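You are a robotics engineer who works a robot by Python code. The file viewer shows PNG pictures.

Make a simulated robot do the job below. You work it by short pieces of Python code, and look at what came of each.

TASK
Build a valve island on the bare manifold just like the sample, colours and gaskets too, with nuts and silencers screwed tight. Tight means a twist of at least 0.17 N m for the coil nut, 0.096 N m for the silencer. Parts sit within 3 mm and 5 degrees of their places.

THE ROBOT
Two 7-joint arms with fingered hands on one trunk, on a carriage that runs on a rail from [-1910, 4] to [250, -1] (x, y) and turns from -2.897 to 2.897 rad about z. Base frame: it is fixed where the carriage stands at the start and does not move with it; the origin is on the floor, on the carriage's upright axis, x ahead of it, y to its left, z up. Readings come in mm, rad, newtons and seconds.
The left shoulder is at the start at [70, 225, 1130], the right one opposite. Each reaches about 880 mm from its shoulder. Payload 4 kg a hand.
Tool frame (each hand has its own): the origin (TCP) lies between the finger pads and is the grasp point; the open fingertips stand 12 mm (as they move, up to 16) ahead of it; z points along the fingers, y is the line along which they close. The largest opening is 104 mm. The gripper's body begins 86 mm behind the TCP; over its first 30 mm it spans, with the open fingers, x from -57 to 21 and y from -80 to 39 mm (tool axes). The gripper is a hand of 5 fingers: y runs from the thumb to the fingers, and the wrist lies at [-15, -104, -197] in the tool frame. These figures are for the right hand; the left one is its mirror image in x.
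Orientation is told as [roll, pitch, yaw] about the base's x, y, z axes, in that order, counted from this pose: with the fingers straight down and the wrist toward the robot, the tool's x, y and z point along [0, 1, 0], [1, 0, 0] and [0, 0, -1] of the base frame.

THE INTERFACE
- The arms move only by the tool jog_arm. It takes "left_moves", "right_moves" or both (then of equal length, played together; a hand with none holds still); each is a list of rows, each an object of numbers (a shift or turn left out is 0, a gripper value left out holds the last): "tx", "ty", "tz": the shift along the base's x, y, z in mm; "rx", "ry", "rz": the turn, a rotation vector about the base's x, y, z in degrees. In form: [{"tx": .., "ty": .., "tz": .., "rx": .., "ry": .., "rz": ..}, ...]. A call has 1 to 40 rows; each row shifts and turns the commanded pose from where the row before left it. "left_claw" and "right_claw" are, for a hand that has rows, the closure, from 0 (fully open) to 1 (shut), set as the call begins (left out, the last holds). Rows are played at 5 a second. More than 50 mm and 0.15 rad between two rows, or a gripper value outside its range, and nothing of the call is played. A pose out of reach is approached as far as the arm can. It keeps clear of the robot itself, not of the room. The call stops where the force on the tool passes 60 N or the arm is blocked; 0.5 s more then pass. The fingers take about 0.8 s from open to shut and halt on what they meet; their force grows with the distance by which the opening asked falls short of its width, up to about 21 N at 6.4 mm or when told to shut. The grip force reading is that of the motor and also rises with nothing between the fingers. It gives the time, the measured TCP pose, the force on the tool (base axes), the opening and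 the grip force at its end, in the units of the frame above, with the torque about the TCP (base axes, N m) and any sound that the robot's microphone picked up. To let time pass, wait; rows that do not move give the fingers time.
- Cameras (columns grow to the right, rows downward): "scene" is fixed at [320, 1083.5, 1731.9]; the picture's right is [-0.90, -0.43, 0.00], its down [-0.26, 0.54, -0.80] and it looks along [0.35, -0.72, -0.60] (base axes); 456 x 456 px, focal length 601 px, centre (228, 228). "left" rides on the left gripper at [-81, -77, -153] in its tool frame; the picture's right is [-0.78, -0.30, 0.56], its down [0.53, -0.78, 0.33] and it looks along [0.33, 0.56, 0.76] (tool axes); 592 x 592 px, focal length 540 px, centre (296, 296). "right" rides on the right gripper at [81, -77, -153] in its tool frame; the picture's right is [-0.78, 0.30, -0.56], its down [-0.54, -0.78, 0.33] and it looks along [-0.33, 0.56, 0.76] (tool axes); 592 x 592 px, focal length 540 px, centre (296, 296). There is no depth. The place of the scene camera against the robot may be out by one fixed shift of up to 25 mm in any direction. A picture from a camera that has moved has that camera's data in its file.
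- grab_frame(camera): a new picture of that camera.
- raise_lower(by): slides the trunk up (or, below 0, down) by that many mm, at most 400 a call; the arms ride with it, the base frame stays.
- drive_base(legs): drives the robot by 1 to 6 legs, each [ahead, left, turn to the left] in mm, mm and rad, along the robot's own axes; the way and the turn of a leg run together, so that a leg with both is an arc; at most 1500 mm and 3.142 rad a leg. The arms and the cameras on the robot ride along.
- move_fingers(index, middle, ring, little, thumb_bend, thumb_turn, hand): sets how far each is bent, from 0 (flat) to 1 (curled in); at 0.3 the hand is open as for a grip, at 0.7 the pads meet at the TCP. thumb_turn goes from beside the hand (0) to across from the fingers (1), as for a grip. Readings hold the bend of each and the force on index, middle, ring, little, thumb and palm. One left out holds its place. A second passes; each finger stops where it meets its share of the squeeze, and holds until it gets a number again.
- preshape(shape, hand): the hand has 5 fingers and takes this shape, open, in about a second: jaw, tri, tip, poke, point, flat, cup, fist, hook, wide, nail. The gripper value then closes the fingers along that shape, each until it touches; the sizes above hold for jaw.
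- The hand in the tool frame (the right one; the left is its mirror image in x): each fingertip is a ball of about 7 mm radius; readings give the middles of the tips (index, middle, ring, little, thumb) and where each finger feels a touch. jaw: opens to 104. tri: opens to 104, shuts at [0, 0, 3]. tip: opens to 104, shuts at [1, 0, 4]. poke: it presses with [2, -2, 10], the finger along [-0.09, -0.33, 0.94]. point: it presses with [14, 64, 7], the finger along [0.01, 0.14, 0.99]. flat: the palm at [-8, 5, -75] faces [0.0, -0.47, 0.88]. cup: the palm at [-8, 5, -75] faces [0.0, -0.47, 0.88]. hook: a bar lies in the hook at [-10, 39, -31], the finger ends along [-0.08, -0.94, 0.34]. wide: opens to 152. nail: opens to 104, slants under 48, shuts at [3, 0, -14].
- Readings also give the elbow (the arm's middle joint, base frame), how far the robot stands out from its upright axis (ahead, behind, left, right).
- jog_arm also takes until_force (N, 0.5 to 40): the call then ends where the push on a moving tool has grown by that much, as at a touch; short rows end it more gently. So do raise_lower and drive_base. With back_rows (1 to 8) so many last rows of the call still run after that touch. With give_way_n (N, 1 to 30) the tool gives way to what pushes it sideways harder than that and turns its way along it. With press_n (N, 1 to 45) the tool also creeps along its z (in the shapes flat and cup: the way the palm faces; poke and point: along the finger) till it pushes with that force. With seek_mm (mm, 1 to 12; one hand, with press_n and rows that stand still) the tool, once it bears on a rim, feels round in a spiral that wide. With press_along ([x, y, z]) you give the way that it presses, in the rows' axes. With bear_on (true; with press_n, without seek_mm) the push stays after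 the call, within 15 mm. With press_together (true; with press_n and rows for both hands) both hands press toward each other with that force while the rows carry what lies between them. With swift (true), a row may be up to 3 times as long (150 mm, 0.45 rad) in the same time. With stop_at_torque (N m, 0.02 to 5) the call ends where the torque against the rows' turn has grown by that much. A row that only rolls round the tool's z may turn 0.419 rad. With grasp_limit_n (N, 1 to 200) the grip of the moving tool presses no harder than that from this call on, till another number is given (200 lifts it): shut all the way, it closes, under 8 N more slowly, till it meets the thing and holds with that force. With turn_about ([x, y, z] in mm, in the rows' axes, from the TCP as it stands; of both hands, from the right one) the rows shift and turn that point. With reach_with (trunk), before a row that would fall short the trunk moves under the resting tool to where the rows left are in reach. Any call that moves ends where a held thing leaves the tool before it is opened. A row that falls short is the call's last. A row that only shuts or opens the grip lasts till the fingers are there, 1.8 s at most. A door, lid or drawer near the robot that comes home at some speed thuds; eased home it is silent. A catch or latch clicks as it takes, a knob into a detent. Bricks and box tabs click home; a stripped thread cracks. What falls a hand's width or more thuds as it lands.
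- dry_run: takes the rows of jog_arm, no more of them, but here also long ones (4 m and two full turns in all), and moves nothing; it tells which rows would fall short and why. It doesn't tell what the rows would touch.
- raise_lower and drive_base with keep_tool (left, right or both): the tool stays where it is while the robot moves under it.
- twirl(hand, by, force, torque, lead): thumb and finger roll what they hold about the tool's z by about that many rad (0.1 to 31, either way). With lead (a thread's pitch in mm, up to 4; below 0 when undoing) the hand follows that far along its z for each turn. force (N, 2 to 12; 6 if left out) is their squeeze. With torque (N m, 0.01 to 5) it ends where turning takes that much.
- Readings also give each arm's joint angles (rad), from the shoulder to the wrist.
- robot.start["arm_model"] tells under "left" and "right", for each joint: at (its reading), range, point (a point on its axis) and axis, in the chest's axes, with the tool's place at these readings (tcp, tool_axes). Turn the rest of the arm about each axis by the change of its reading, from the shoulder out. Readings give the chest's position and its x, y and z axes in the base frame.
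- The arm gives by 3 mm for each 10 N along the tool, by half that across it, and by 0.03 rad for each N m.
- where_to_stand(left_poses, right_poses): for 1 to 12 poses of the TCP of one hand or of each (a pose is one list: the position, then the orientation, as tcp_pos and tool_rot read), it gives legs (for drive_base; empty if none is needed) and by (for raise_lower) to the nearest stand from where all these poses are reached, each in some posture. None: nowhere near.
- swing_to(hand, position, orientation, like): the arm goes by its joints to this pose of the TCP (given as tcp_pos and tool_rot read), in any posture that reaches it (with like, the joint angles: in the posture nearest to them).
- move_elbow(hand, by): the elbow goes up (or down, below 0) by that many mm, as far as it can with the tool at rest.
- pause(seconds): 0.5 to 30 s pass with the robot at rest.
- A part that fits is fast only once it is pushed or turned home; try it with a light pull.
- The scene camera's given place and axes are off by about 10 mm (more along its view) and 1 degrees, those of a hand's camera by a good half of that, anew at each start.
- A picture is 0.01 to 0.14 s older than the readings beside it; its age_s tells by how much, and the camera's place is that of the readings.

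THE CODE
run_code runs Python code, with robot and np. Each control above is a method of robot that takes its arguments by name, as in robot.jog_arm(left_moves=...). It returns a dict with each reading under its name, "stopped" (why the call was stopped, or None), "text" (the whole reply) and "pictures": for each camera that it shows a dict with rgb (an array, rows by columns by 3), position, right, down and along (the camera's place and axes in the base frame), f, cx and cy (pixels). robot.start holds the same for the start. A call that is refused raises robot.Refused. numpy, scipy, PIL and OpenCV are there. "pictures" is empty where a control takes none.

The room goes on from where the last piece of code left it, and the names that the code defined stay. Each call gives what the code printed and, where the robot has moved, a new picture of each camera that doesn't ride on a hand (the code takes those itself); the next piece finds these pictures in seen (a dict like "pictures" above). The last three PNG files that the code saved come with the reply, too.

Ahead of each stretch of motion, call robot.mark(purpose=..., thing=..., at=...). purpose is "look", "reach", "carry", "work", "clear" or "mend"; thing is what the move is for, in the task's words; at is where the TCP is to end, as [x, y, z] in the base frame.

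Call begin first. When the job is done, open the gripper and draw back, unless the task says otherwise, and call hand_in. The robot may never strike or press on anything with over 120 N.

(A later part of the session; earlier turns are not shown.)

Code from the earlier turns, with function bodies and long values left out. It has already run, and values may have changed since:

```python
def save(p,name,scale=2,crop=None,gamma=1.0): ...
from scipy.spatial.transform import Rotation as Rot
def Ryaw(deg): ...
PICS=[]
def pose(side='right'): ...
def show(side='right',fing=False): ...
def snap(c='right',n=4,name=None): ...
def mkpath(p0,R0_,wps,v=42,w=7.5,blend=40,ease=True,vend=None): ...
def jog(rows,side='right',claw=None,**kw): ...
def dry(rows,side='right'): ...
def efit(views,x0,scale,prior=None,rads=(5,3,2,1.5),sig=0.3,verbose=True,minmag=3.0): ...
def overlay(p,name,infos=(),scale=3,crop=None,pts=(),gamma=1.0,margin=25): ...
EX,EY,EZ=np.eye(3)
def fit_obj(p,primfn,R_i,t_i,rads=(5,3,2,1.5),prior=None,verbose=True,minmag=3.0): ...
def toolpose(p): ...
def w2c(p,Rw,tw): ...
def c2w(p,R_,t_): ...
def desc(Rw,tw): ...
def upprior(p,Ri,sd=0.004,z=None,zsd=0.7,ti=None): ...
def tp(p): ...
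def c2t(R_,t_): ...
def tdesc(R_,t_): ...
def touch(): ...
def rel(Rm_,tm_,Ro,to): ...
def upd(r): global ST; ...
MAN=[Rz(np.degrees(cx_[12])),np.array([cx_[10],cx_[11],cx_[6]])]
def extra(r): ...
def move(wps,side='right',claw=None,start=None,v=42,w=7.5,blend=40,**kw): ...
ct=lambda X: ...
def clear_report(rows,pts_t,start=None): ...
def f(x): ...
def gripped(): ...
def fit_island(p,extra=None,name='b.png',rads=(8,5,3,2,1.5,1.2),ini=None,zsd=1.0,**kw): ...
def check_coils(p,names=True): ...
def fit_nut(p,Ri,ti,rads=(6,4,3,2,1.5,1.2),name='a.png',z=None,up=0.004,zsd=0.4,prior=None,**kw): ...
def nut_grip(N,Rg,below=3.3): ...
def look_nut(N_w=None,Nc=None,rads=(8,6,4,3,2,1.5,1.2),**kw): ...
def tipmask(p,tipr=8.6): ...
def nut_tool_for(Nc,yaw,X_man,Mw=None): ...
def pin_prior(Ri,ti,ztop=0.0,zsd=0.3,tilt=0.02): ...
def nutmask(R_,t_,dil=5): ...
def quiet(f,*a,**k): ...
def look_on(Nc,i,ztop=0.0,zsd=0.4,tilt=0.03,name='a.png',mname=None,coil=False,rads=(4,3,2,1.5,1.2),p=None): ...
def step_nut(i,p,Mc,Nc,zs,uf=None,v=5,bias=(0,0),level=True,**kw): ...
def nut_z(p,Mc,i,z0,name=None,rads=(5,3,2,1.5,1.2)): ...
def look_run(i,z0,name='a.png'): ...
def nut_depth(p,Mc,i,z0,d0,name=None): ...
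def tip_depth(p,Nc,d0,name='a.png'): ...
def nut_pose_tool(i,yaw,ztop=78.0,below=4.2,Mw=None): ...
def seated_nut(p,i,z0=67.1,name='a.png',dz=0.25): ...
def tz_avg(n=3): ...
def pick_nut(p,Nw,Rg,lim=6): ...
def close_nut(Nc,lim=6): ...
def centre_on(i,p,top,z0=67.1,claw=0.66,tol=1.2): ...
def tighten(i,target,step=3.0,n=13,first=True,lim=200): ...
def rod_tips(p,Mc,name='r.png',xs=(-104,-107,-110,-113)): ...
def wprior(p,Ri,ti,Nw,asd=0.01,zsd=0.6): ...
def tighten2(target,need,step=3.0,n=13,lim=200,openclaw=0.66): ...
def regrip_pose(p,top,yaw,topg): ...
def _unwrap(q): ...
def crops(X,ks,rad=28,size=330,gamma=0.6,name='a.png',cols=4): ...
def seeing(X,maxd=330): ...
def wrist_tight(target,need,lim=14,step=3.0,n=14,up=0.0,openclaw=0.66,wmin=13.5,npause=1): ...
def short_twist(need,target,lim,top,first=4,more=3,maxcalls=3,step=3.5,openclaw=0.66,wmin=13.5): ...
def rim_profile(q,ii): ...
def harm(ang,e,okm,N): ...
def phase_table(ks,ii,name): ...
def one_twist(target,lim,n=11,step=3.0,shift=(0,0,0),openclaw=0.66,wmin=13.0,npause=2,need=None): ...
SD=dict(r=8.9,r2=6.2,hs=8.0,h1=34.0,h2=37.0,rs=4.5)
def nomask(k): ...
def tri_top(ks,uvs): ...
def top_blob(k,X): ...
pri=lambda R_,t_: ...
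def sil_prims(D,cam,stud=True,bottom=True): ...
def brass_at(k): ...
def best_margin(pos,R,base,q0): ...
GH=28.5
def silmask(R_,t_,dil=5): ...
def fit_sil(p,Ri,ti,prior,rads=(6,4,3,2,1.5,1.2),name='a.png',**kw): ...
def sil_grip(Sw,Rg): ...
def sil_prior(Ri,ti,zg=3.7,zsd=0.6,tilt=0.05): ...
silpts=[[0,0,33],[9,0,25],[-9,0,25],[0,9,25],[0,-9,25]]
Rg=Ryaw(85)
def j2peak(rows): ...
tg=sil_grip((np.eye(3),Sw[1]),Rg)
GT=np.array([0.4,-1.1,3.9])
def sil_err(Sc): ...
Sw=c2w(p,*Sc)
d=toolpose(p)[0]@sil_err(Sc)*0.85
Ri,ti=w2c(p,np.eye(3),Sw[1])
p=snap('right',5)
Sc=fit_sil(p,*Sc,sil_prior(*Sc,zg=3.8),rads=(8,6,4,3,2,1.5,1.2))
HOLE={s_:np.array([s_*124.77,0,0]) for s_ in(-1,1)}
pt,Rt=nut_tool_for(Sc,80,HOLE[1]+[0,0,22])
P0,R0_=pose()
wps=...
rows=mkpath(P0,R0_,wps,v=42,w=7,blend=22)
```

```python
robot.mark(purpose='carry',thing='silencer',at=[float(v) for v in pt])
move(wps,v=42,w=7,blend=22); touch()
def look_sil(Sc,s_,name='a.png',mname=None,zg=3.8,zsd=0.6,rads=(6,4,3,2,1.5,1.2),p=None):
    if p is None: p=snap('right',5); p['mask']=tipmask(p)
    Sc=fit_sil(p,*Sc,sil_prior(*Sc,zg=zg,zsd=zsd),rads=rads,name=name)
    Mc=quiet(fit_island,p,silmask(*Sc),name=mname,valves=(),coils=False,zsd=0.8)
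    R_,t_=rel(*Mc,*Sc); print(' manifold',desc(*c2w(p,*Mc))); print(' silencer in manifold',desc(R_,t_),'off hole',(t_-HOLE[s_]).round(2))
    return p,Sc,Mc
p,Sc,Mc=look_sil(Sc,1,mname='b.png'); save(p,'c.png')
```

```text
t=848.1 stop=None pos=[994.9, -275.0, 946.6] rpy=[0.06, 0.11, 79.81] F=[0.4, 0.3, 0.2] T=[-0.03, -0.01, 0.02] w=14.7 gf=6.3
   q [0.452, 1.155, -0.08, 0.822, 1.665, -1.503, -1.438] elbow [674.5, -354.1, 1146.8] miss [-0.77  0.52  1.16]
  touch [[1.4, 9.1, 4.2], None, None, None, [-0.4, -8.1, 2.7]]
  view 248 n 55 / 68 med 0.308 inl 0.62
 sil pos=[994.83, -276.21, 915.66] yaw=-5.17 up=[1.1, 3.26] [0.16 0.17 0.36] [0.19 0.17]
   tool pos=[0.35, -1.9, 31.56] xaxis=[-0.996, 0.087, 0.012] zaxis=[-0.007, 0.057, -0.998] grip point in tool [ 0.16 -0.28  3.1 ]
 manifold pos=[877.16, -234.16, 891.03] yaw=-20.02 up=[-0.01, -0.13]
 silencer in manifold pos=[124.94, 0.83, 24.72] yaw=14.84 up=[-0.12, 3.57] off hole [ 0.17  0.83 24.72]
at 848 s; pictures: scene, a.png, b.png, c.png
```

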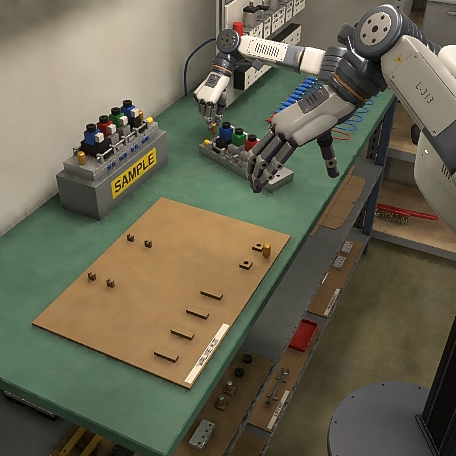

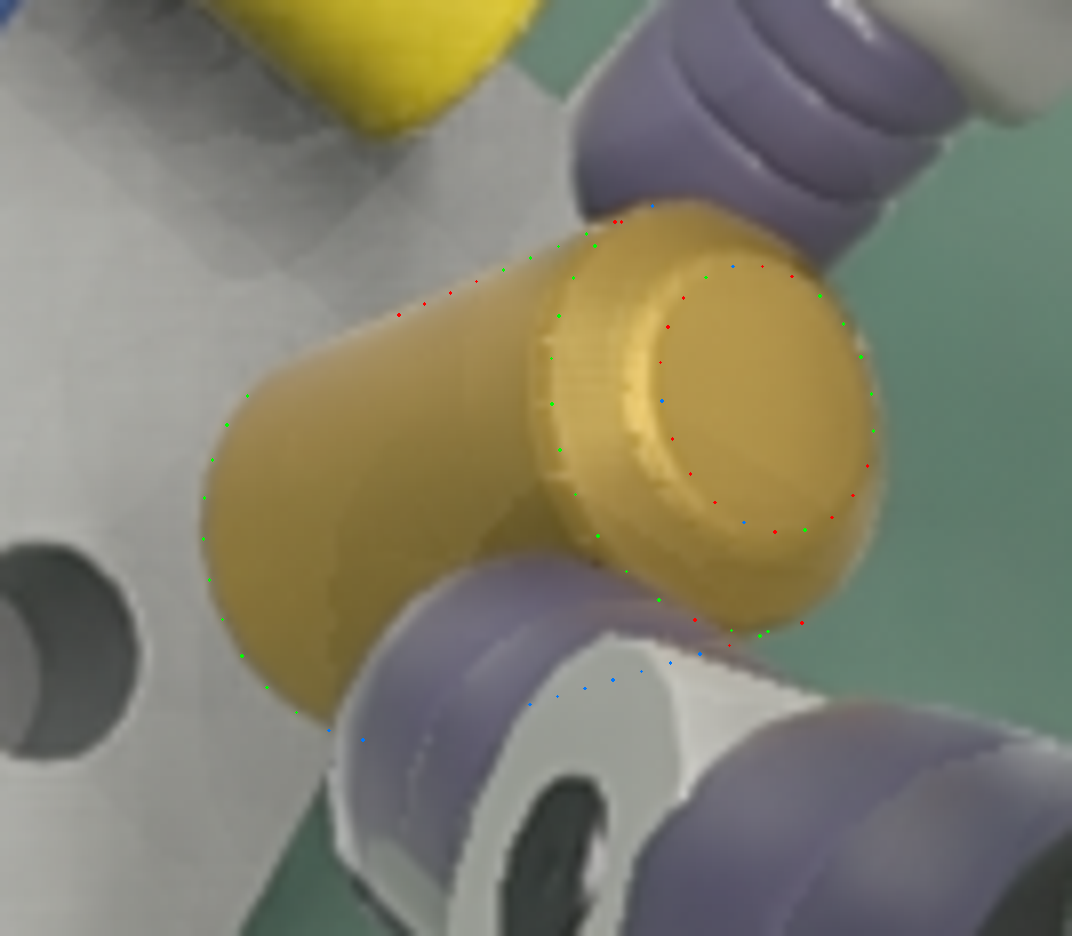

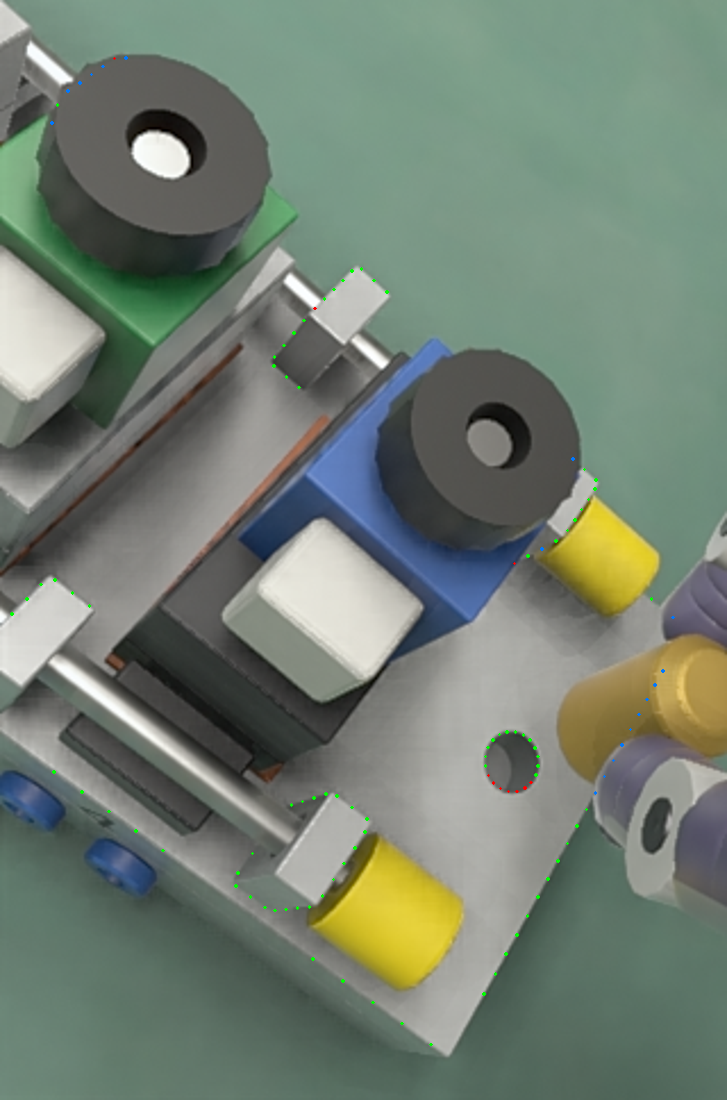

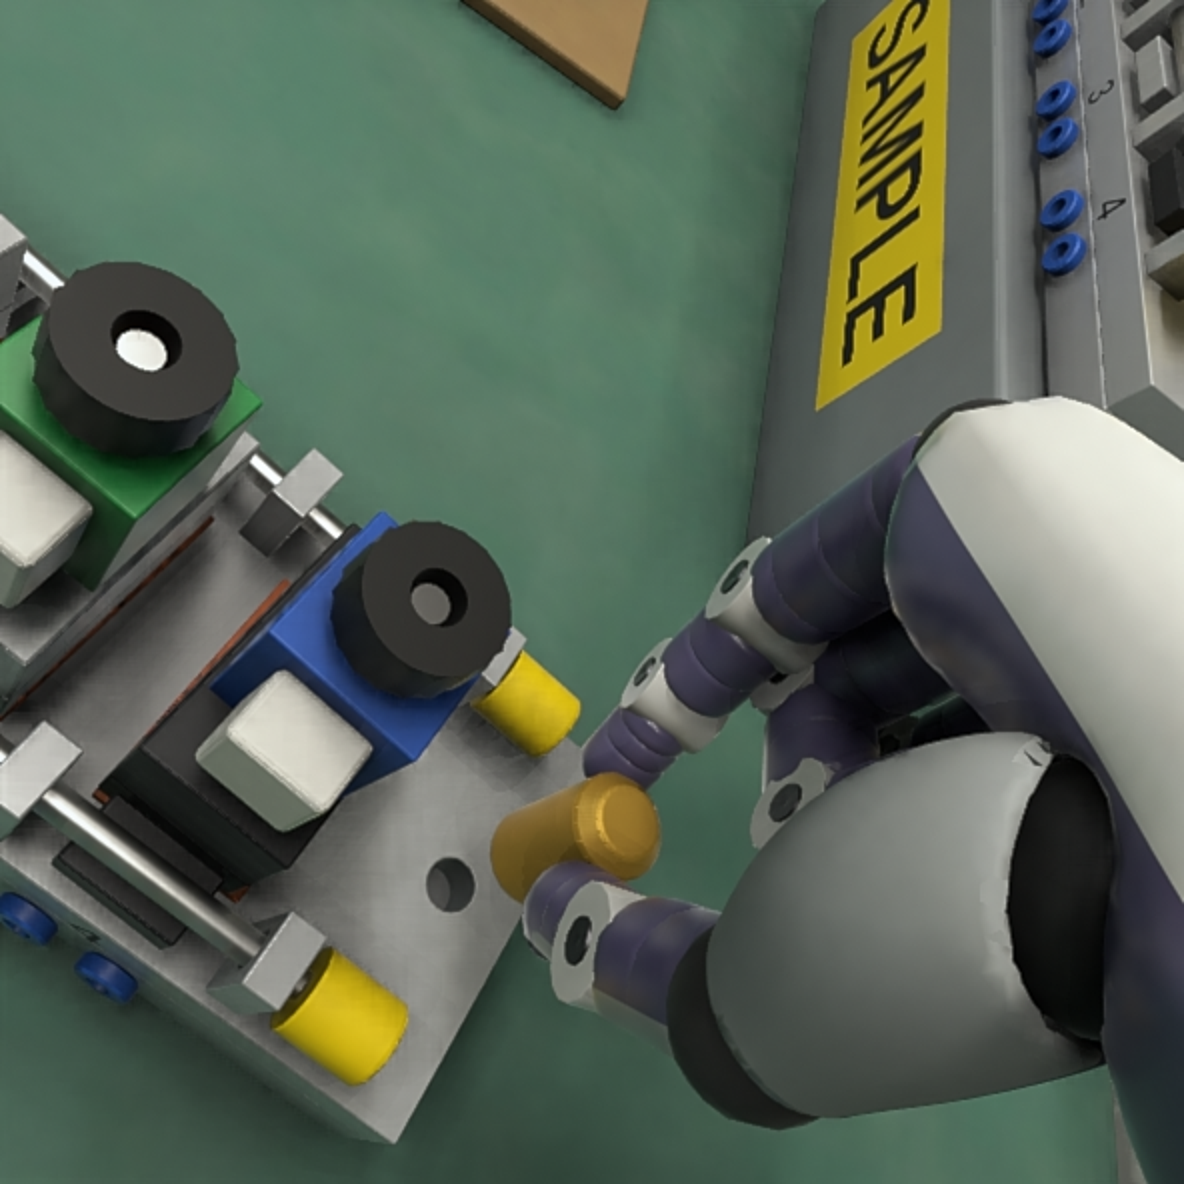

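```python
def sil_outline(D,cam):
    a=np.degrees(np.arctan2(cam[1],cam[0]))
    return [('Y',(0,0,D['hs']+0.5),(0,0,D['h1']-1.0),D['r'],14),('C',(0,0,D['h1']),EX,EY,D['r'],20,a+98,a+262),('C',(0,0,D['hs']),EX,EY,D['r'],18,a-78,a+78)]
def chroma(p):
    q=dict(p); a=np.clip(p['rgb'],1,255); q['chan']=(np.sqrt(a[...,0])+0.3*np.sqrt(a[...,1])-1.3*np.sqrt(a[...,2]))*22; return q
SD2=dict(SD)
def fit_sil(p,Ri,ti,prior,rads=(6,4,3,2,1.5,1.2),name='a.png',extra_mask=None):
    q=chroma(p)
    R_,t_,sd,inf=fit_obj(q,lambda c:sil_outline(SD2,c),Ri,ti,rads=rads,prior=lambda x:np.r_[prior(x),x[5]/0.01],minmag=3)
    print(' sil',desc(*c2w(p,R_,t_)),sd[:3],np.degrees(sd[3:5])); print('  ',tdesc(R_,t_),'grip point in tool',ct(R_@[0,0,GH]+t_).round(2))
    if name: overlay(p,name,inf,gamma=0.7)
    return R_,t_
# calibrate the outline on the upright silencer seen from the gripping pose
for k in (244,245,246):
    q=chroma(PICS[k]); q['mask']=tipmask(PICS[k],7.9); Ri,ti=w2c(q,np.eye(3),np.array([715.2,424.3,868.2])); cam=-Ri.T@ti
    def fn(x): D=dict(SD); D['h1']=x[3]; return sil_outline(D,cam),Ri,ti+Ri@x[:3]
    x,sd,inf=efit([(q,fn)],[0,0,0,SD['h1']],[1,1,1,1],rads=(8,5,3,2,1.5,1.2),minmag=3); print(k,x.round(2),sd.round(2),'grip in tool',ct(ti+Ri@(x[:3]+[0,0,GH])).round(2))
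overlay(PICS[246],'b.png',inf[0],gamma=0.7)
q=dict(p); q['mask']=tipmask(p,7.9); _=fit_sil(q,*Sc,sil_prior(*Sc,zg=3.8,zsd=1.0))
```

```text
view 244 n 66 / 66 med 0.145 inl 0.95
244 [ 2.32  0.35 -3.81 33.67] [0.3  0.21 0.8  0.26] grip in tool [-5.49  0.9  52.69]
  view 245 n 66 / 66 med 0.133 inl 0.98
245 [ 1.93  2.48 -3.57 33.93] [0.21 0.16 0.49 0.18] grip in tool [0.75 0.36 9.08]
  view 246 n 65 / 66 med 0.169 inl 0.92
246 [ 1.85  1.81 -4.34 34.04] [0.24 0.17 0.53 0.19] grip in tool [-1.77  0.21  8.01]
  view 248 n 46 / 66 med 0.095 inl 0.93
 sil pos=[996.69, -275.06, 912.97] yaw=-5.09 up=[-0.8, 2.11] [0.2  0.2  0.59] [0.42 0.48]
   tool pos=[-1.28, -0.44, 34.25] xaxis=[-0.996, 0.089, -0.019] zaxis=[0.022, 0.031, -0.999] grip point in tool [-0.65  0.46  5.77]
at 848 s; pictures: b.png, a.png
```

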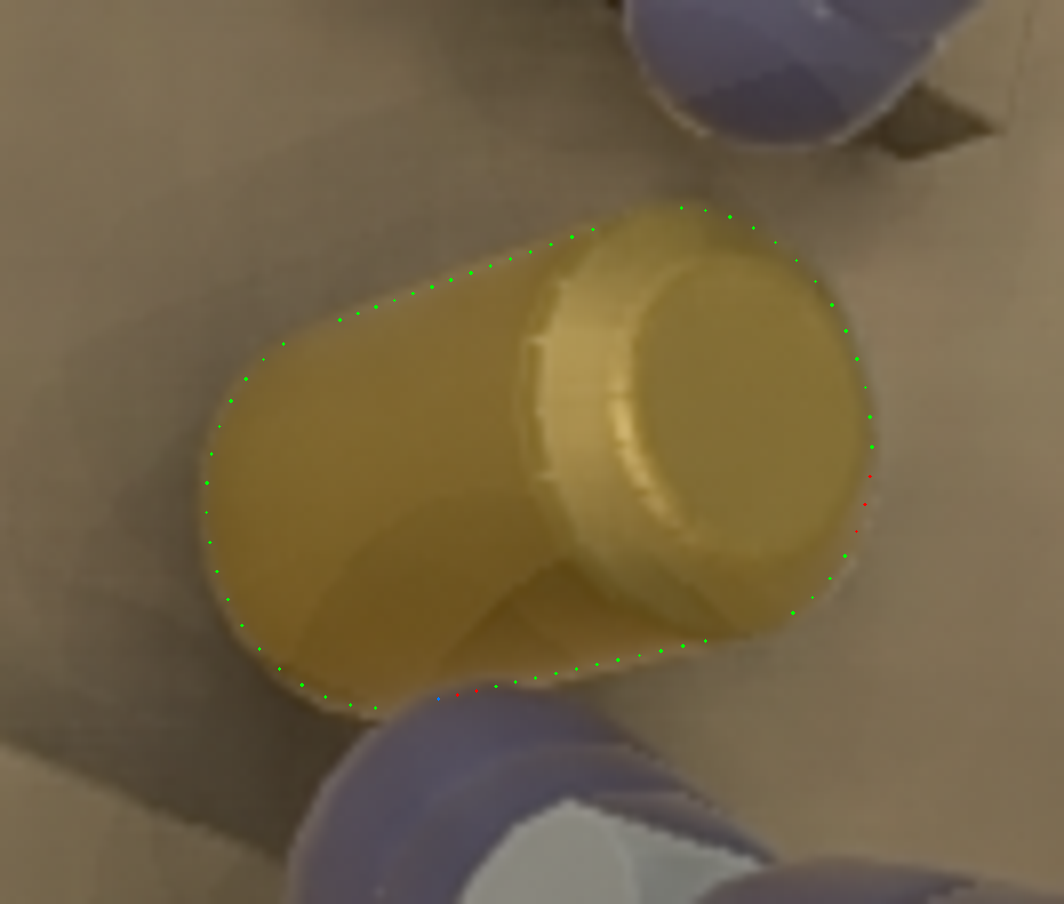

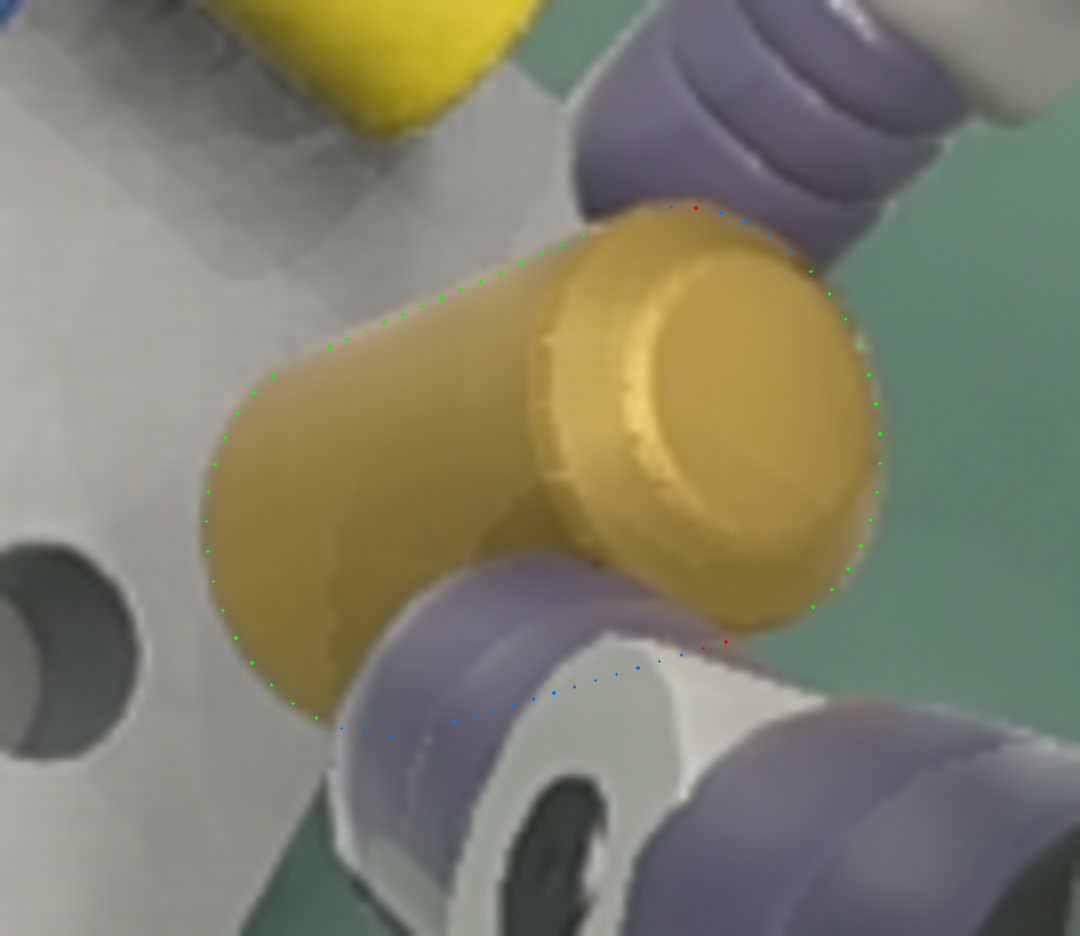

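```python
res=[]
for k in (244,245,246):
    q=chroma(PICS[k]); q['mask']=tipmask(PICS[k],7.9); Ri,ti=w2c(q,np.eye(3),np.array([715.2,424.3,868.3])); cam=-Ri.T@ti
    def fn(x): D=dict(SD); D['h1']=x[3]; D['r']=x[2]; return sil_outline(D,cam),Ri,ti+Ri@np.r_[x[:2],0]
    x,sd,inf=efit([(q,fn)],[0,0,8.7,SD['h1']],[1,1,1,1],rads=(8,5,3,2,1.5,1.2),minmag=3); res.append(x); print(k,x.round(2),sd.round(2),'grip in tool',ct(ti+Ri@np.r_[x[:2],GH]).round(2))
SD2=dict(SD); SD2['r']=float(np.mean([x[2] for x in res[1:]])); SD2['h1']=float(np.mean([x[3] for x in res[1:]]))
for k in (247,248):
    q=dict(PICS[k]); q['mask']=tipmask(q,7.9); S_=fit_sil(q,*Sc,sil_prior(*Sc,zg=3.8,zsd=1.0))
```

```text
view 244 n 66 / 66 med 0.144 inl 0.95
244 [ 0.67 -0.77  8.74 33.2 ] [0.06 0.04 0.03 0.17] grip in tool [-3.93 -0.36 48.78]
  view 245 n 66 / 66 med 0.134 inl 0.98
245 [ 0.13  1.18  8.71 33.37] [0.05 0.04 0.02 0.12] grip in tool [ 2.43 -1.1   5.41]
  view 246 n 65 / 66 med 0.169 inl 0.92
246 [-0.41  0.22  8.67 33.37] [0.05 0.04 0.03 0.12] grip in tool [ 0.35 -1.57  3.57]
  view 247 n 47 / 66 med 0.154 inl 0.96
 sil pos=[715.09, 424.71, 868.04] yaw=-0.08 up=[0.81, 3.22] [0.17 0.17 0.52] [0.4  0.47]
   tool pos=[0.18, -1.3, 32.5] xaxis=[-0.996, 0.087, 0.013] zaxis=[-0.008, 0.058, -0.998] grip point in tool [-0.05  0.36  4.05]
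  view 248 n 45 / 66 med 0.104 inl 0.98
 sil pos=[994.86, -276.11, 915.49] yaw=-5.17 up=[1.12, 3.44] [0.18 0.18 0.55] [0.44 0.49]
   tool pos=[0.35, -1.81, 31.73] xaxis=[-0.996, 0.087, 0.012] zaxis=[-0.007, 0.06, -0.998] grip point in tool [ 0.16 -0.09  3.28]
at 848 s; pictures: a.png
```

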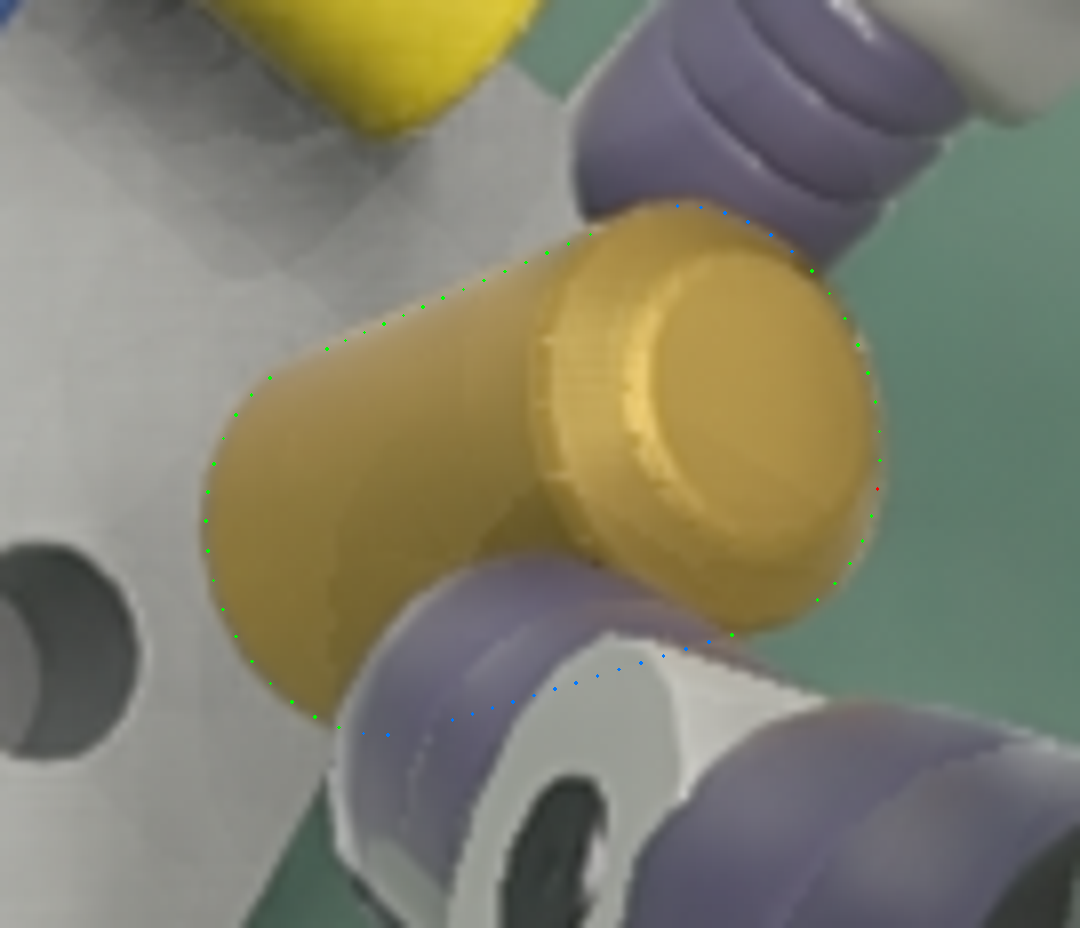

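```python
def step_sil(s_,p,Mc,Sc,zs,uf=None,v=7,bias=(0,0),level=0.0,**kw):
    Rt_,tt_=toolpose(p); Rmw,tmw=c2w(p,*Mc); Ro,to=c2t(*Sc); R=Rt_
    if level:
        u=Rt_@Ro[:,2]; R=Rot.from_rotvec(level*np.cross(u,[0,0,1])).as_matrix()@Rt_
    w_=[(Rmw@(HOLE[s_]+[bias[0],bias[1],z])+tmw-R@to,R) for z in zs]
    robot.mark(purpose='carry',thing='silencer',at=[float(v_) for v_ in w_[-1][0]])
    if uf is not None: kw['until_force']=uf
    move(w_,start=(tt_,Rt_),v=v,w=2,blend=2.5,**kw); touch()
def look_sil(Sc,s_,name='a.png',mname=None,zg=3.6,zsd=0.6,rads=(6,4,3,2,1.5,1.2),p=None):
    if p is None: p=snap('right',5)
    p['mask']=tipmask(p,7.9)
    Sc=fit_sil(p,*Sc,sil_prior(*Sc,zg=zg,zsd=zsd),rads=rads,name=name)
    p['mask']=tipmask(p)
    Mc=quiet(fit_island,p,silmask(*Sc),name=mname,valves=(),coils=False,zsd=0.8)
    R_,t_=rel(*Mc,*Sc); print(' manifold',desc(*c2w(p,*Mc))); print(' silencer in manifold',desc(R_,t_),'off hole',(t_-HOLE[s_]).round(2))
    return p,Sc,Mc
p,Sc,Mc=look_sil(S_,1,p=p,name=None)
q=dict(p); q['mask']=p['mask']|silmask(*Sc); _=check_coils(q,names=False)
step_sil(1,p,Mc,Sc,[12,3.5],level=0.9)
p,Sc,Mc=look_sil(Sc,1,mname='b.png')
```

```text
view 248 n 45 / 66 med 0.098 inl 0.98
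 sil pos=[994.89, -276.1, 915.4] yaw=-5.18 up=[1.19, 3.49] [0.15 0.15 0.43] [0.38 0.41]
   tool pos=[0.32, -1.79, 31.82] xaxis=[-0.996, 0.087, 0.013] zaxis=[-0.008, 0.061, -0.998] grip point in tool [ 0.1  -0.04  3.37]
 manifold pos=[877.16, -234.16, 891.03] yaw=-20.02 up=[-0.01, -0.13]
 silencer in manifold pos=[124.95, 0.95, 24.45] yaw=14.84 up=[-0.12, 3.81] off hole [ 0.18  0.95 24.45]
  view 248 n 96 / 118 med 0.157 inl 0.9
 island pos=[877.16, -234.16, 891.03] yaw=-20.02 up=[-0.01, -0.13] [0.03 0.07 0.18] [0.08 0.07 0.03]
 coil 0 not visible 0
 coil 1 not visible 0
 coil 2 green pos=[24.94, 0.17, 34.9] yaw=-89.74 up=[0.06, 0.19] n 51 inl 0.86 sdyaw 0.09
 coil 3 blue pos=[75.76, 0.42, 34.13] yaw=-92.27 up=[-0.17, -0.61] n 70 inl 0.80 sdyaw 0.12
t=849.4 stop=None pos=[994.6, -279.9, 927.0] rpy=[-0.4, -3.21, 79.93] F=[-0.7, -0.2, 0.2] T=[0.02, -0.03, 0.0] w=14.7 gf=5.9
   q [0.428, 1.126, -0.044, 0.754, 1.698, -1.487, -1.527] elbow [673.6, -348.5, 1139.0] miss [ 0.1  -3.04  0.68]
  touch [[1.0, 9.7, 4.0], None, None, None, [0.7, -8.0, 2.0]]
  view 249 n 46 / 66 med 0.07 inl 0.89
 sil pos=[995.01, -279.56, 894.95] yaw=-5.06 up=[0.11, 0.04] [0.16 0.15 0.45] [0.4  0.43]
   tool pos=[0.15, -1.55, 32.15] xaxis=[-0.996, 0.087, 0.014] zaxis=[-0.009, 0.057, -0.998] grip point in tool [-0.11  0.09  3.7 ]
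 manifold pos=[877.61, -235.81, 891.13] yaw=-20.07 up=[-0.05, -0.02]
 silencer in manifold pos=[125.28, -0.8, 3.74] yaw=15.01 up=[0.13, 0.11] off hole [ 0.51 -0.8   3.74]
at 849 s; pictures: scene, a.png, b.png
```

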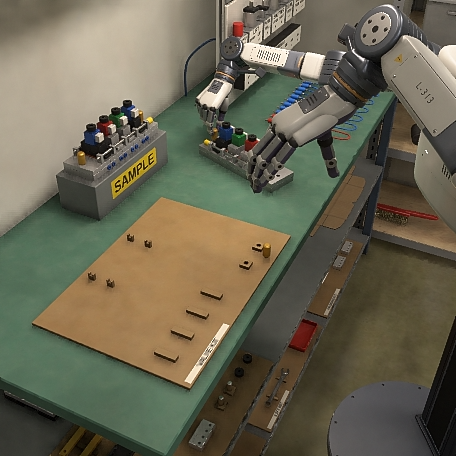

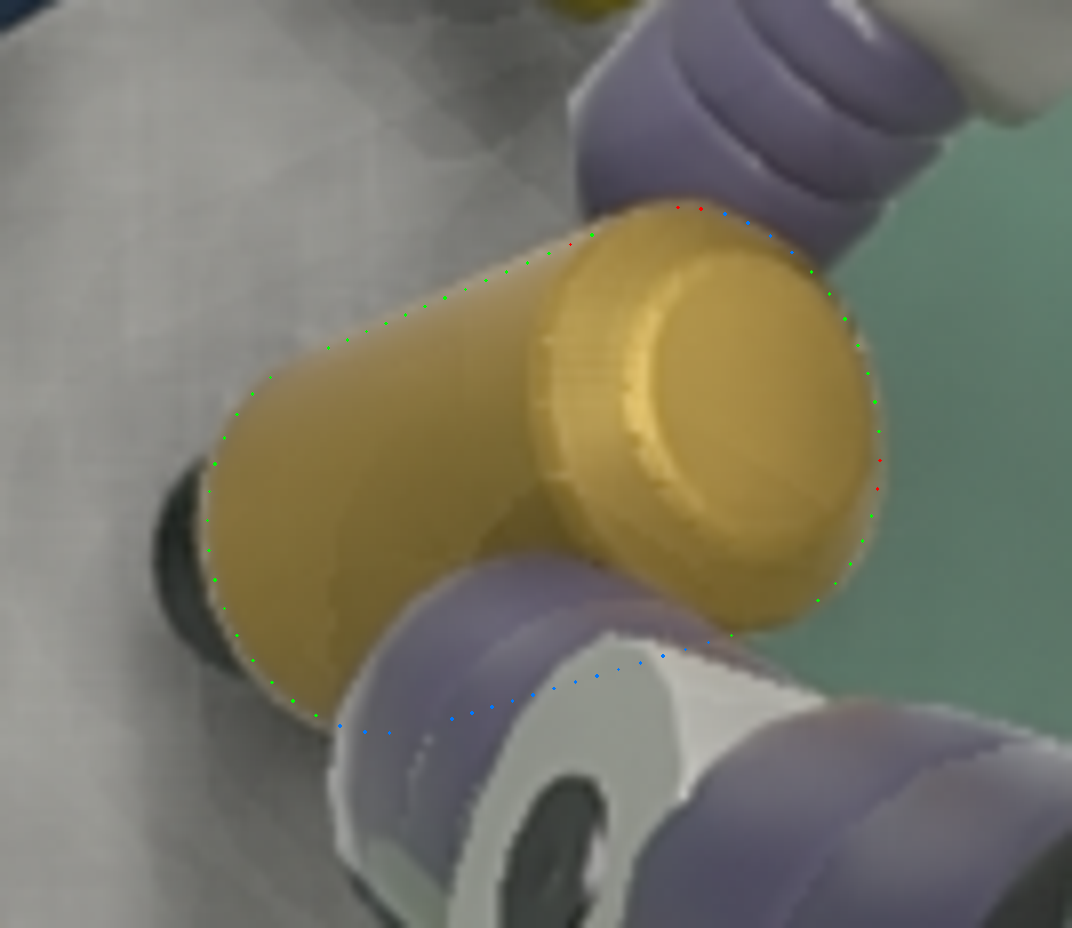

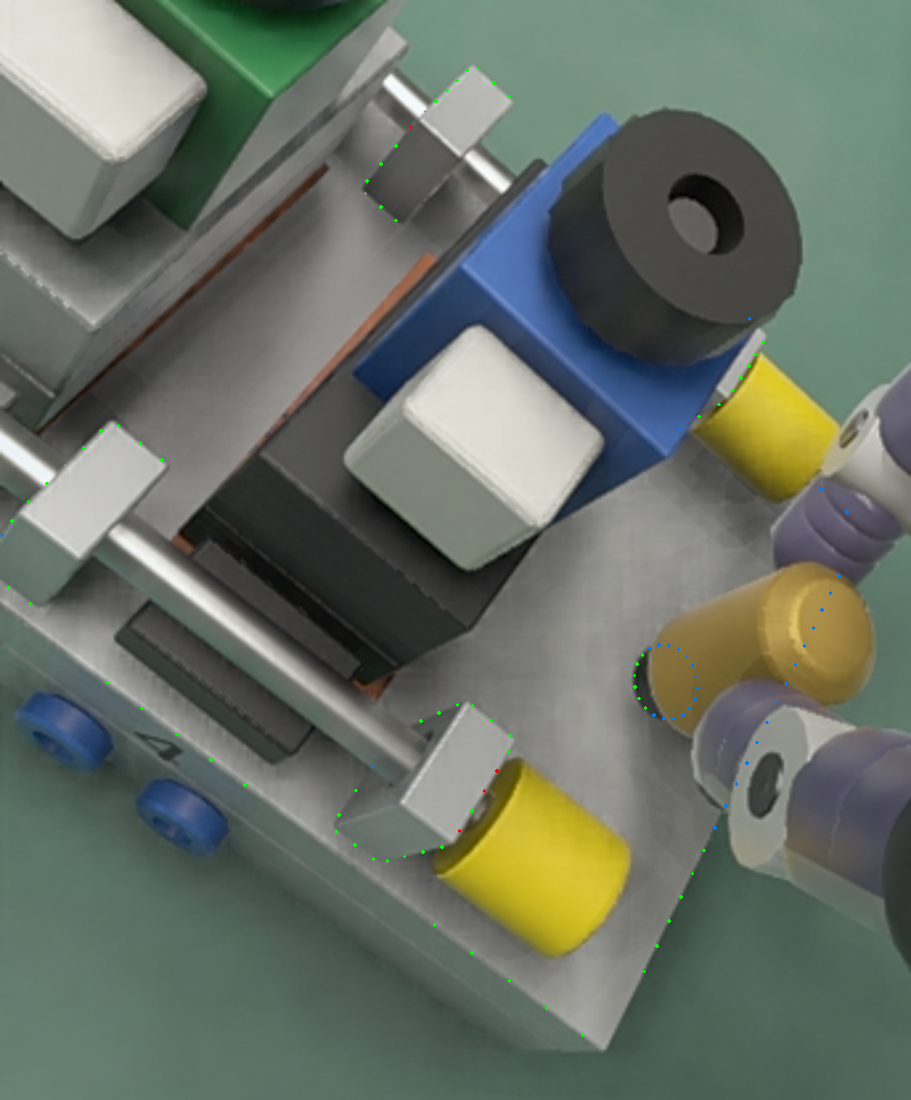

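```python
step_sil(1,p,Mc,Sc,[2.0,-5.0],uf=3,v=2.2,bias=(0.1,-0.15))
p,Sc,Mc=look_sil(Sc,1,zsd=0.8)
```

```text
t=850.9 stop=None pos=[995.1, -278.4, 919.4] rpy=[-0.52, -3.21, 79.93] F=[0.2, 1.6, 1.5] T=[0.01, 0.0, 0.01] w=13.9 gf=6.0
   q [0.436, 1.114, -0.051, 0.733, 1.689, -1.482, -1.543] elbow [671.1, -346.1, 1134.6] miss [0.38 0.66 0.99]
  touch [[-0.3, 9.0, 4.4], None, None, None, [-0.1, -6.8, 2.5]]
  view 250 n 46 / 66 med 0.093 inl 0.96
 sil pos=[994.96, -277.68, 888.14] yaw=-5.07 up=[0.44, 0.25] [0.16 0.16 0.48] [0.39 0.46]
   tool pos=[0.36, -1.0, 31.91] xaxis=[-0.996, 0.087, 0.021] zaxis=[-0.016, 0.062, -0.998] grip point in tool [-0.09  0.77  3.47]
 manifold pos=[877.32, -234.94, 891.15] yaw=-20.10 up=[-0.11, 0.01]
 silencer in manifold pos=[125.16, 0.28, -3.25] yaw=15.03 up=[0.44, 0.42] off hole [ 0.39  0.28 -3.25]
at 851 s; pictures: scene, a.png
```

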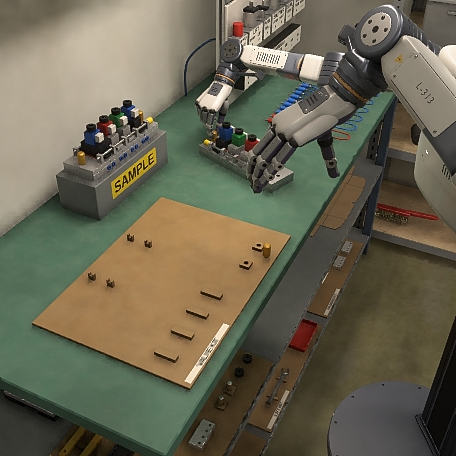

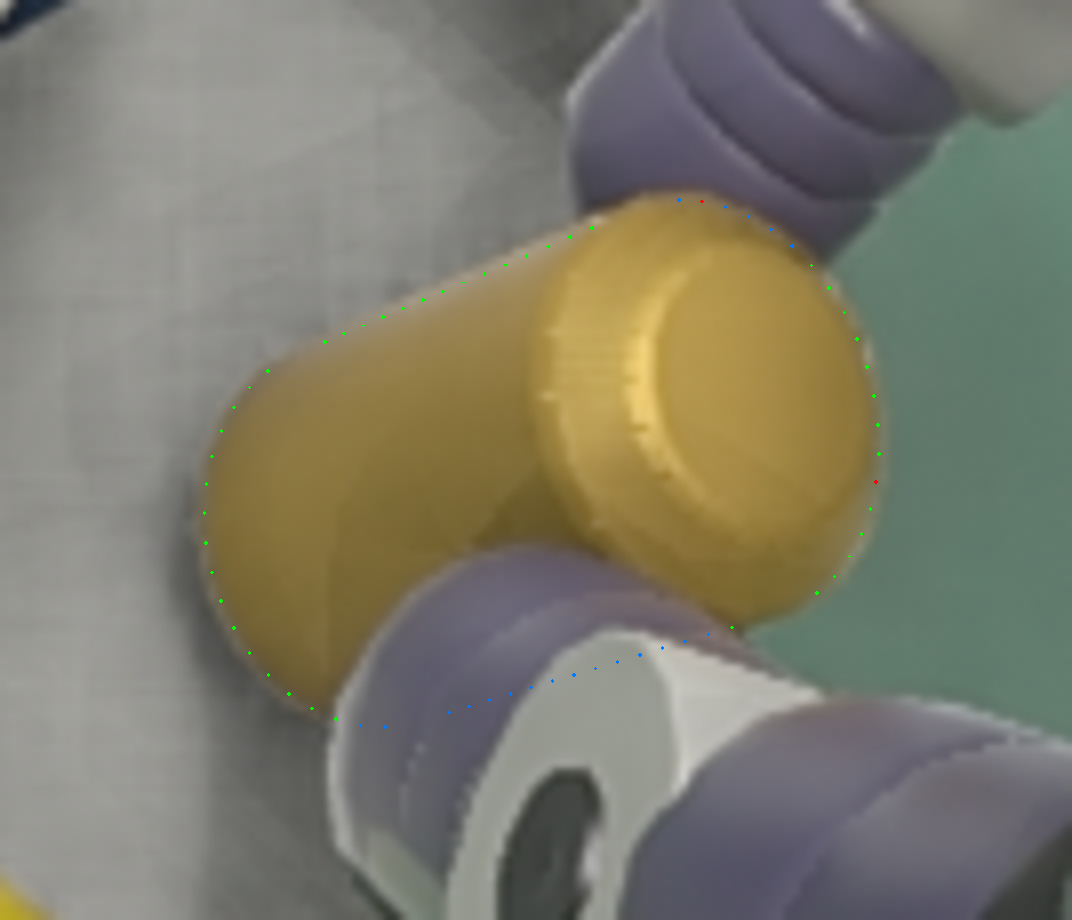

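```python
def sil_seat(p,s_,z0,name='a.png',lat=0.12):
    p['mask']=tipmask(p); Mc0=w2c(p,*MAN); m=silmask(Mc0[0],Mc0[0]@(HOLE[s_]+[0,0,z0])+Mc0[1],12)
    Mc=quiet(fit_island,p,m,name=None,valves=(),coils=False,zsd=0.8); print('  manifold',desc(*c2w(p,*Mc)))
    cam=-Mc[0].T@Mc[1]; pr=sil_outline(SD2,cam-HOLE[s_]-[0,0,z0]); q=chroma(p); q['mask']=tipmask(p,7.9)
    def fn(x): return pr,Mc[0],Mc[0]@(HOLE[s_]+x)+Mc[1]
    x,sd,inf=efit([(q,fn)],[0,0,z0],[1,1,1],prior=lambda x:x[:2]/lat,rads=(10,7,5,3,2,1.5,1.2),verbose=False,minmag=3)
    S_=fn(x)[1:]; g_=ct(S_[0]@[0,0,GH]+S_[1])
    if name: overlay(p,name,inf[0],gamma=0.7)
    print('  stud end off hole',x.round(2),sd.round(2),'grip point in tool',g_.round(2),'inl %.2f'%(np.abs(inf[0]['e'][inf[0]['ok']])<0.6).mean())
    return Mc,S_,g_,x
_=sil_seat(p,1,-3.3,name=None); _=sil_seat(p,1,-3.3,name=None,lat=0.02)
robot.mark(purpose='work',thing='silencer',at=[float(v) for v in pose()[0]-[0,0,3]])
r=upd(robot.twirl(hand='right',by=12,force=6,lead=1.1,torque=0.07)); show(fing=True); touch(); extra(r)
p=snap('right',5); Mc,Sc,g_,x=sil_seat(p,1,-5.3); _=sil_seat(p,1,-5.3,name=None,lat=0.02); save(p,'b.png')
```

```text
manifold pos=[877.32, -234.94, 891.15] yaw=-20.10 up=[-0.11, 0.01]
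  stud end off hole [ 0.2  -0.05 -2.46] [0.06 0.08 0.14] grip point in tool [0.41 0.35 2.64] inl 0.91
  manifold pos=[877.32, -234.94, 891.15] yaw=-20.10 up=[-0.11, 0.01]
  stud end off hole [ 0.03 -0.02 -2.35] [0.02 0.02 0.06] grip point in tool [0.56 0.42 2.54] inl 0.96
t=884.9 stop=None pos=[996.1, -279.3, 916.1] rpy=[-0.52, -3.09, 79.93] F=[0.6, 0.2, -0.2] T=[0.02, -0.01, 0.0] w=19.5 gf=0.1
  tips=[[9.3, 18.8, 3.5], [-7.2, -3.0, -50.8], [-24.2, -5.8, -58.1], [-36.7, -6.6, -65.2], [-8.2, -15.6, 2.7]] ff=[0.0, 0.1, 0.0, 0.0, 0.0, 0.1] bend=[0.61, 0.95, 0.97, 0.98, 0.66, 1.0] q=[0.438, 1.11, -0.052, 0.726, 1.688, -1.48, -1.55] elbow=[670.9, -345.6, 1132.2]
  touch None
  >> ['fingers rolled: 12.06', 'strokes: 17']
  manifold pos=[877.96, -234.5, 890.86] yaw=-20.13 up=[0.04, 0.08]
  stud end off hole [ 0.18  0.02 -6.02] [0.06 0.08 0.13] grip point in tool [0.44 0.74 2.84] inl 0.94
  manifold pos=[877.96, -234.5, 890.86] yaw=-20.13 up=[0.04, 0.08]
  stud end off hole [ 0.03 -0.02 -5.91] [0.02 0.02 0.05] grip point in tool [0.6  0.74 2.73] inl 0.88
at 885 s; pictures: scene, a.png, b.png
```

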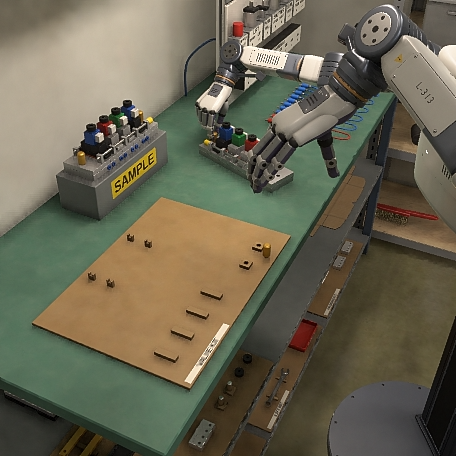

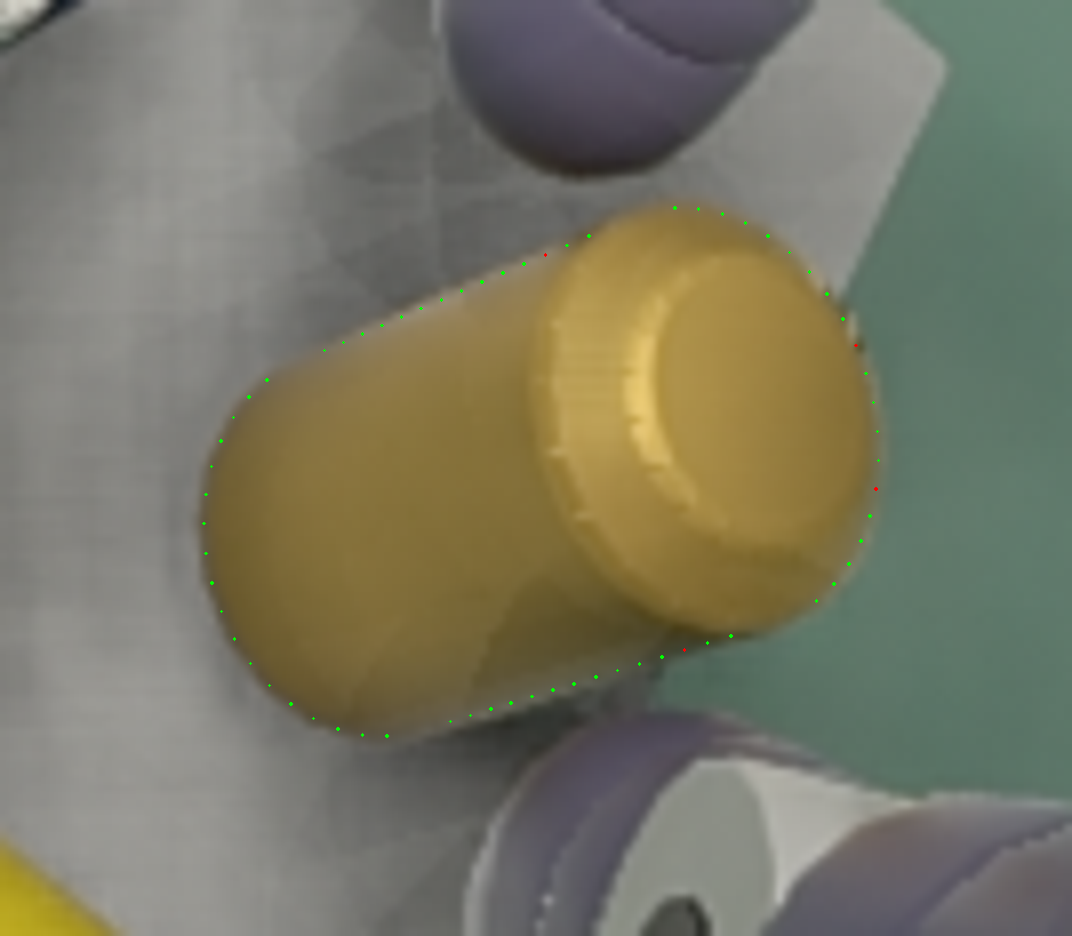

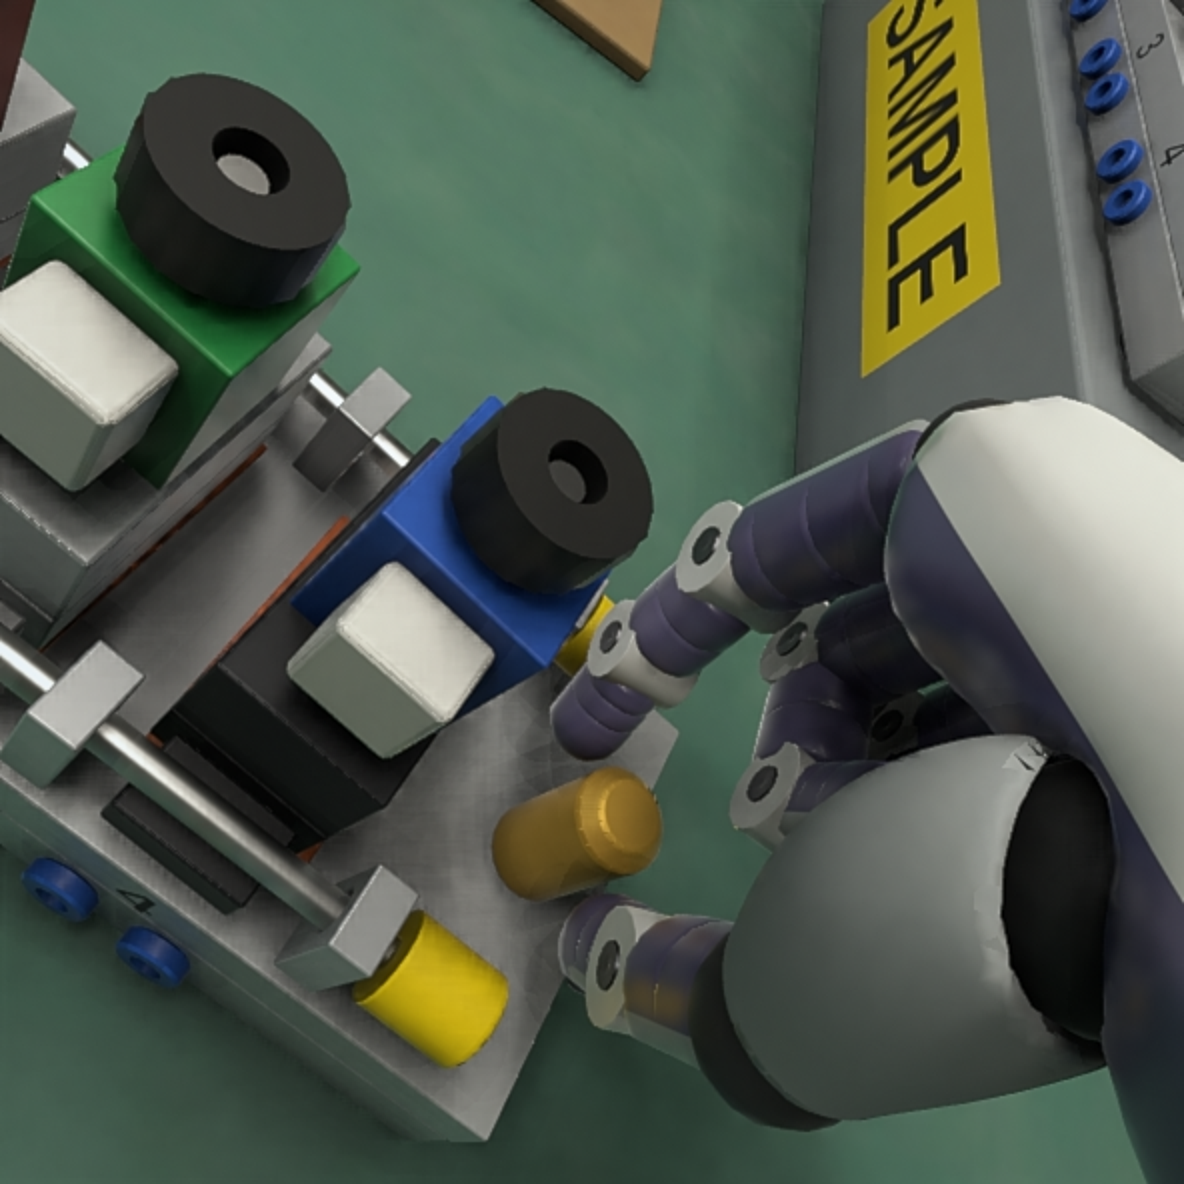

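```python
robot.mark(purpose='work',thing='silencer',at=[float(v) for v in pose()[0]-[0,0,1]])
r=upd(robot.twirl(hand='right',by=6,force=6,lead=1.4,torque=0.08)); show(fing=True); touch(); extra(r)
p=snap('right',5); Mc,Sc,g_,x=sil_seat(p,1,-6.9); _=sil_seat(p,1,-6.9,name=None,lat=0.02)
```

```text
t=911.2 stop=the twist at the wrist rose to the torque asked for pos=[995.4, -273.8, 913.3] rpy=[1.6, -2.98, 48.3] F=[0.1, -0.4, -0.4] T=[0.0, -0.02, -0.01] w=19.3 gf=0.1
  tips=[[0.6, 17.0, 3.8], [-9.2, -4.8, -49.1], [-25.3, -6.9, -56.7], [-36.1, -8.5, -62.4], [-0.8, -17.6, 3.1]] ff=[0.0, 0.1, 0.0, 0.0, 0.2, 0.0] bend=[0.61, 0.94, 0.96, 0.97, 0.62, 1.0] q=[-0.089, 1.147, 0.253, 1.145, 1.658, -1.049, -0.867] elbow=[614.7, -396.9, 1127.5]
  touch None
  >> ['fingers rolled: 2.688', 'strokes: 5', 'stopped: the twist at the wrist rose to the torque asked for']
  manifold pos=[876.87, -234.23, 890.67] yaw=-20.04 up=[-0.3, 0.08]
  stud end off hole [ 0.04  0.04 -6.49] [0.1  0.05 0.15] grip point in tool [-0.78 -2.43  0.89] inl 0.80
  manifold pos=[876.87, -234.23, 890.67] yaw=-20.04 up=[-0.3, 0.08]
  stud end off hole [ 0.    0.   -6.42] [0.02 0.02 0.06] grip point in tool [-0.75 -2.47  0.81] inl 0.80
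at 911 s; pictures: scene, a.png
```

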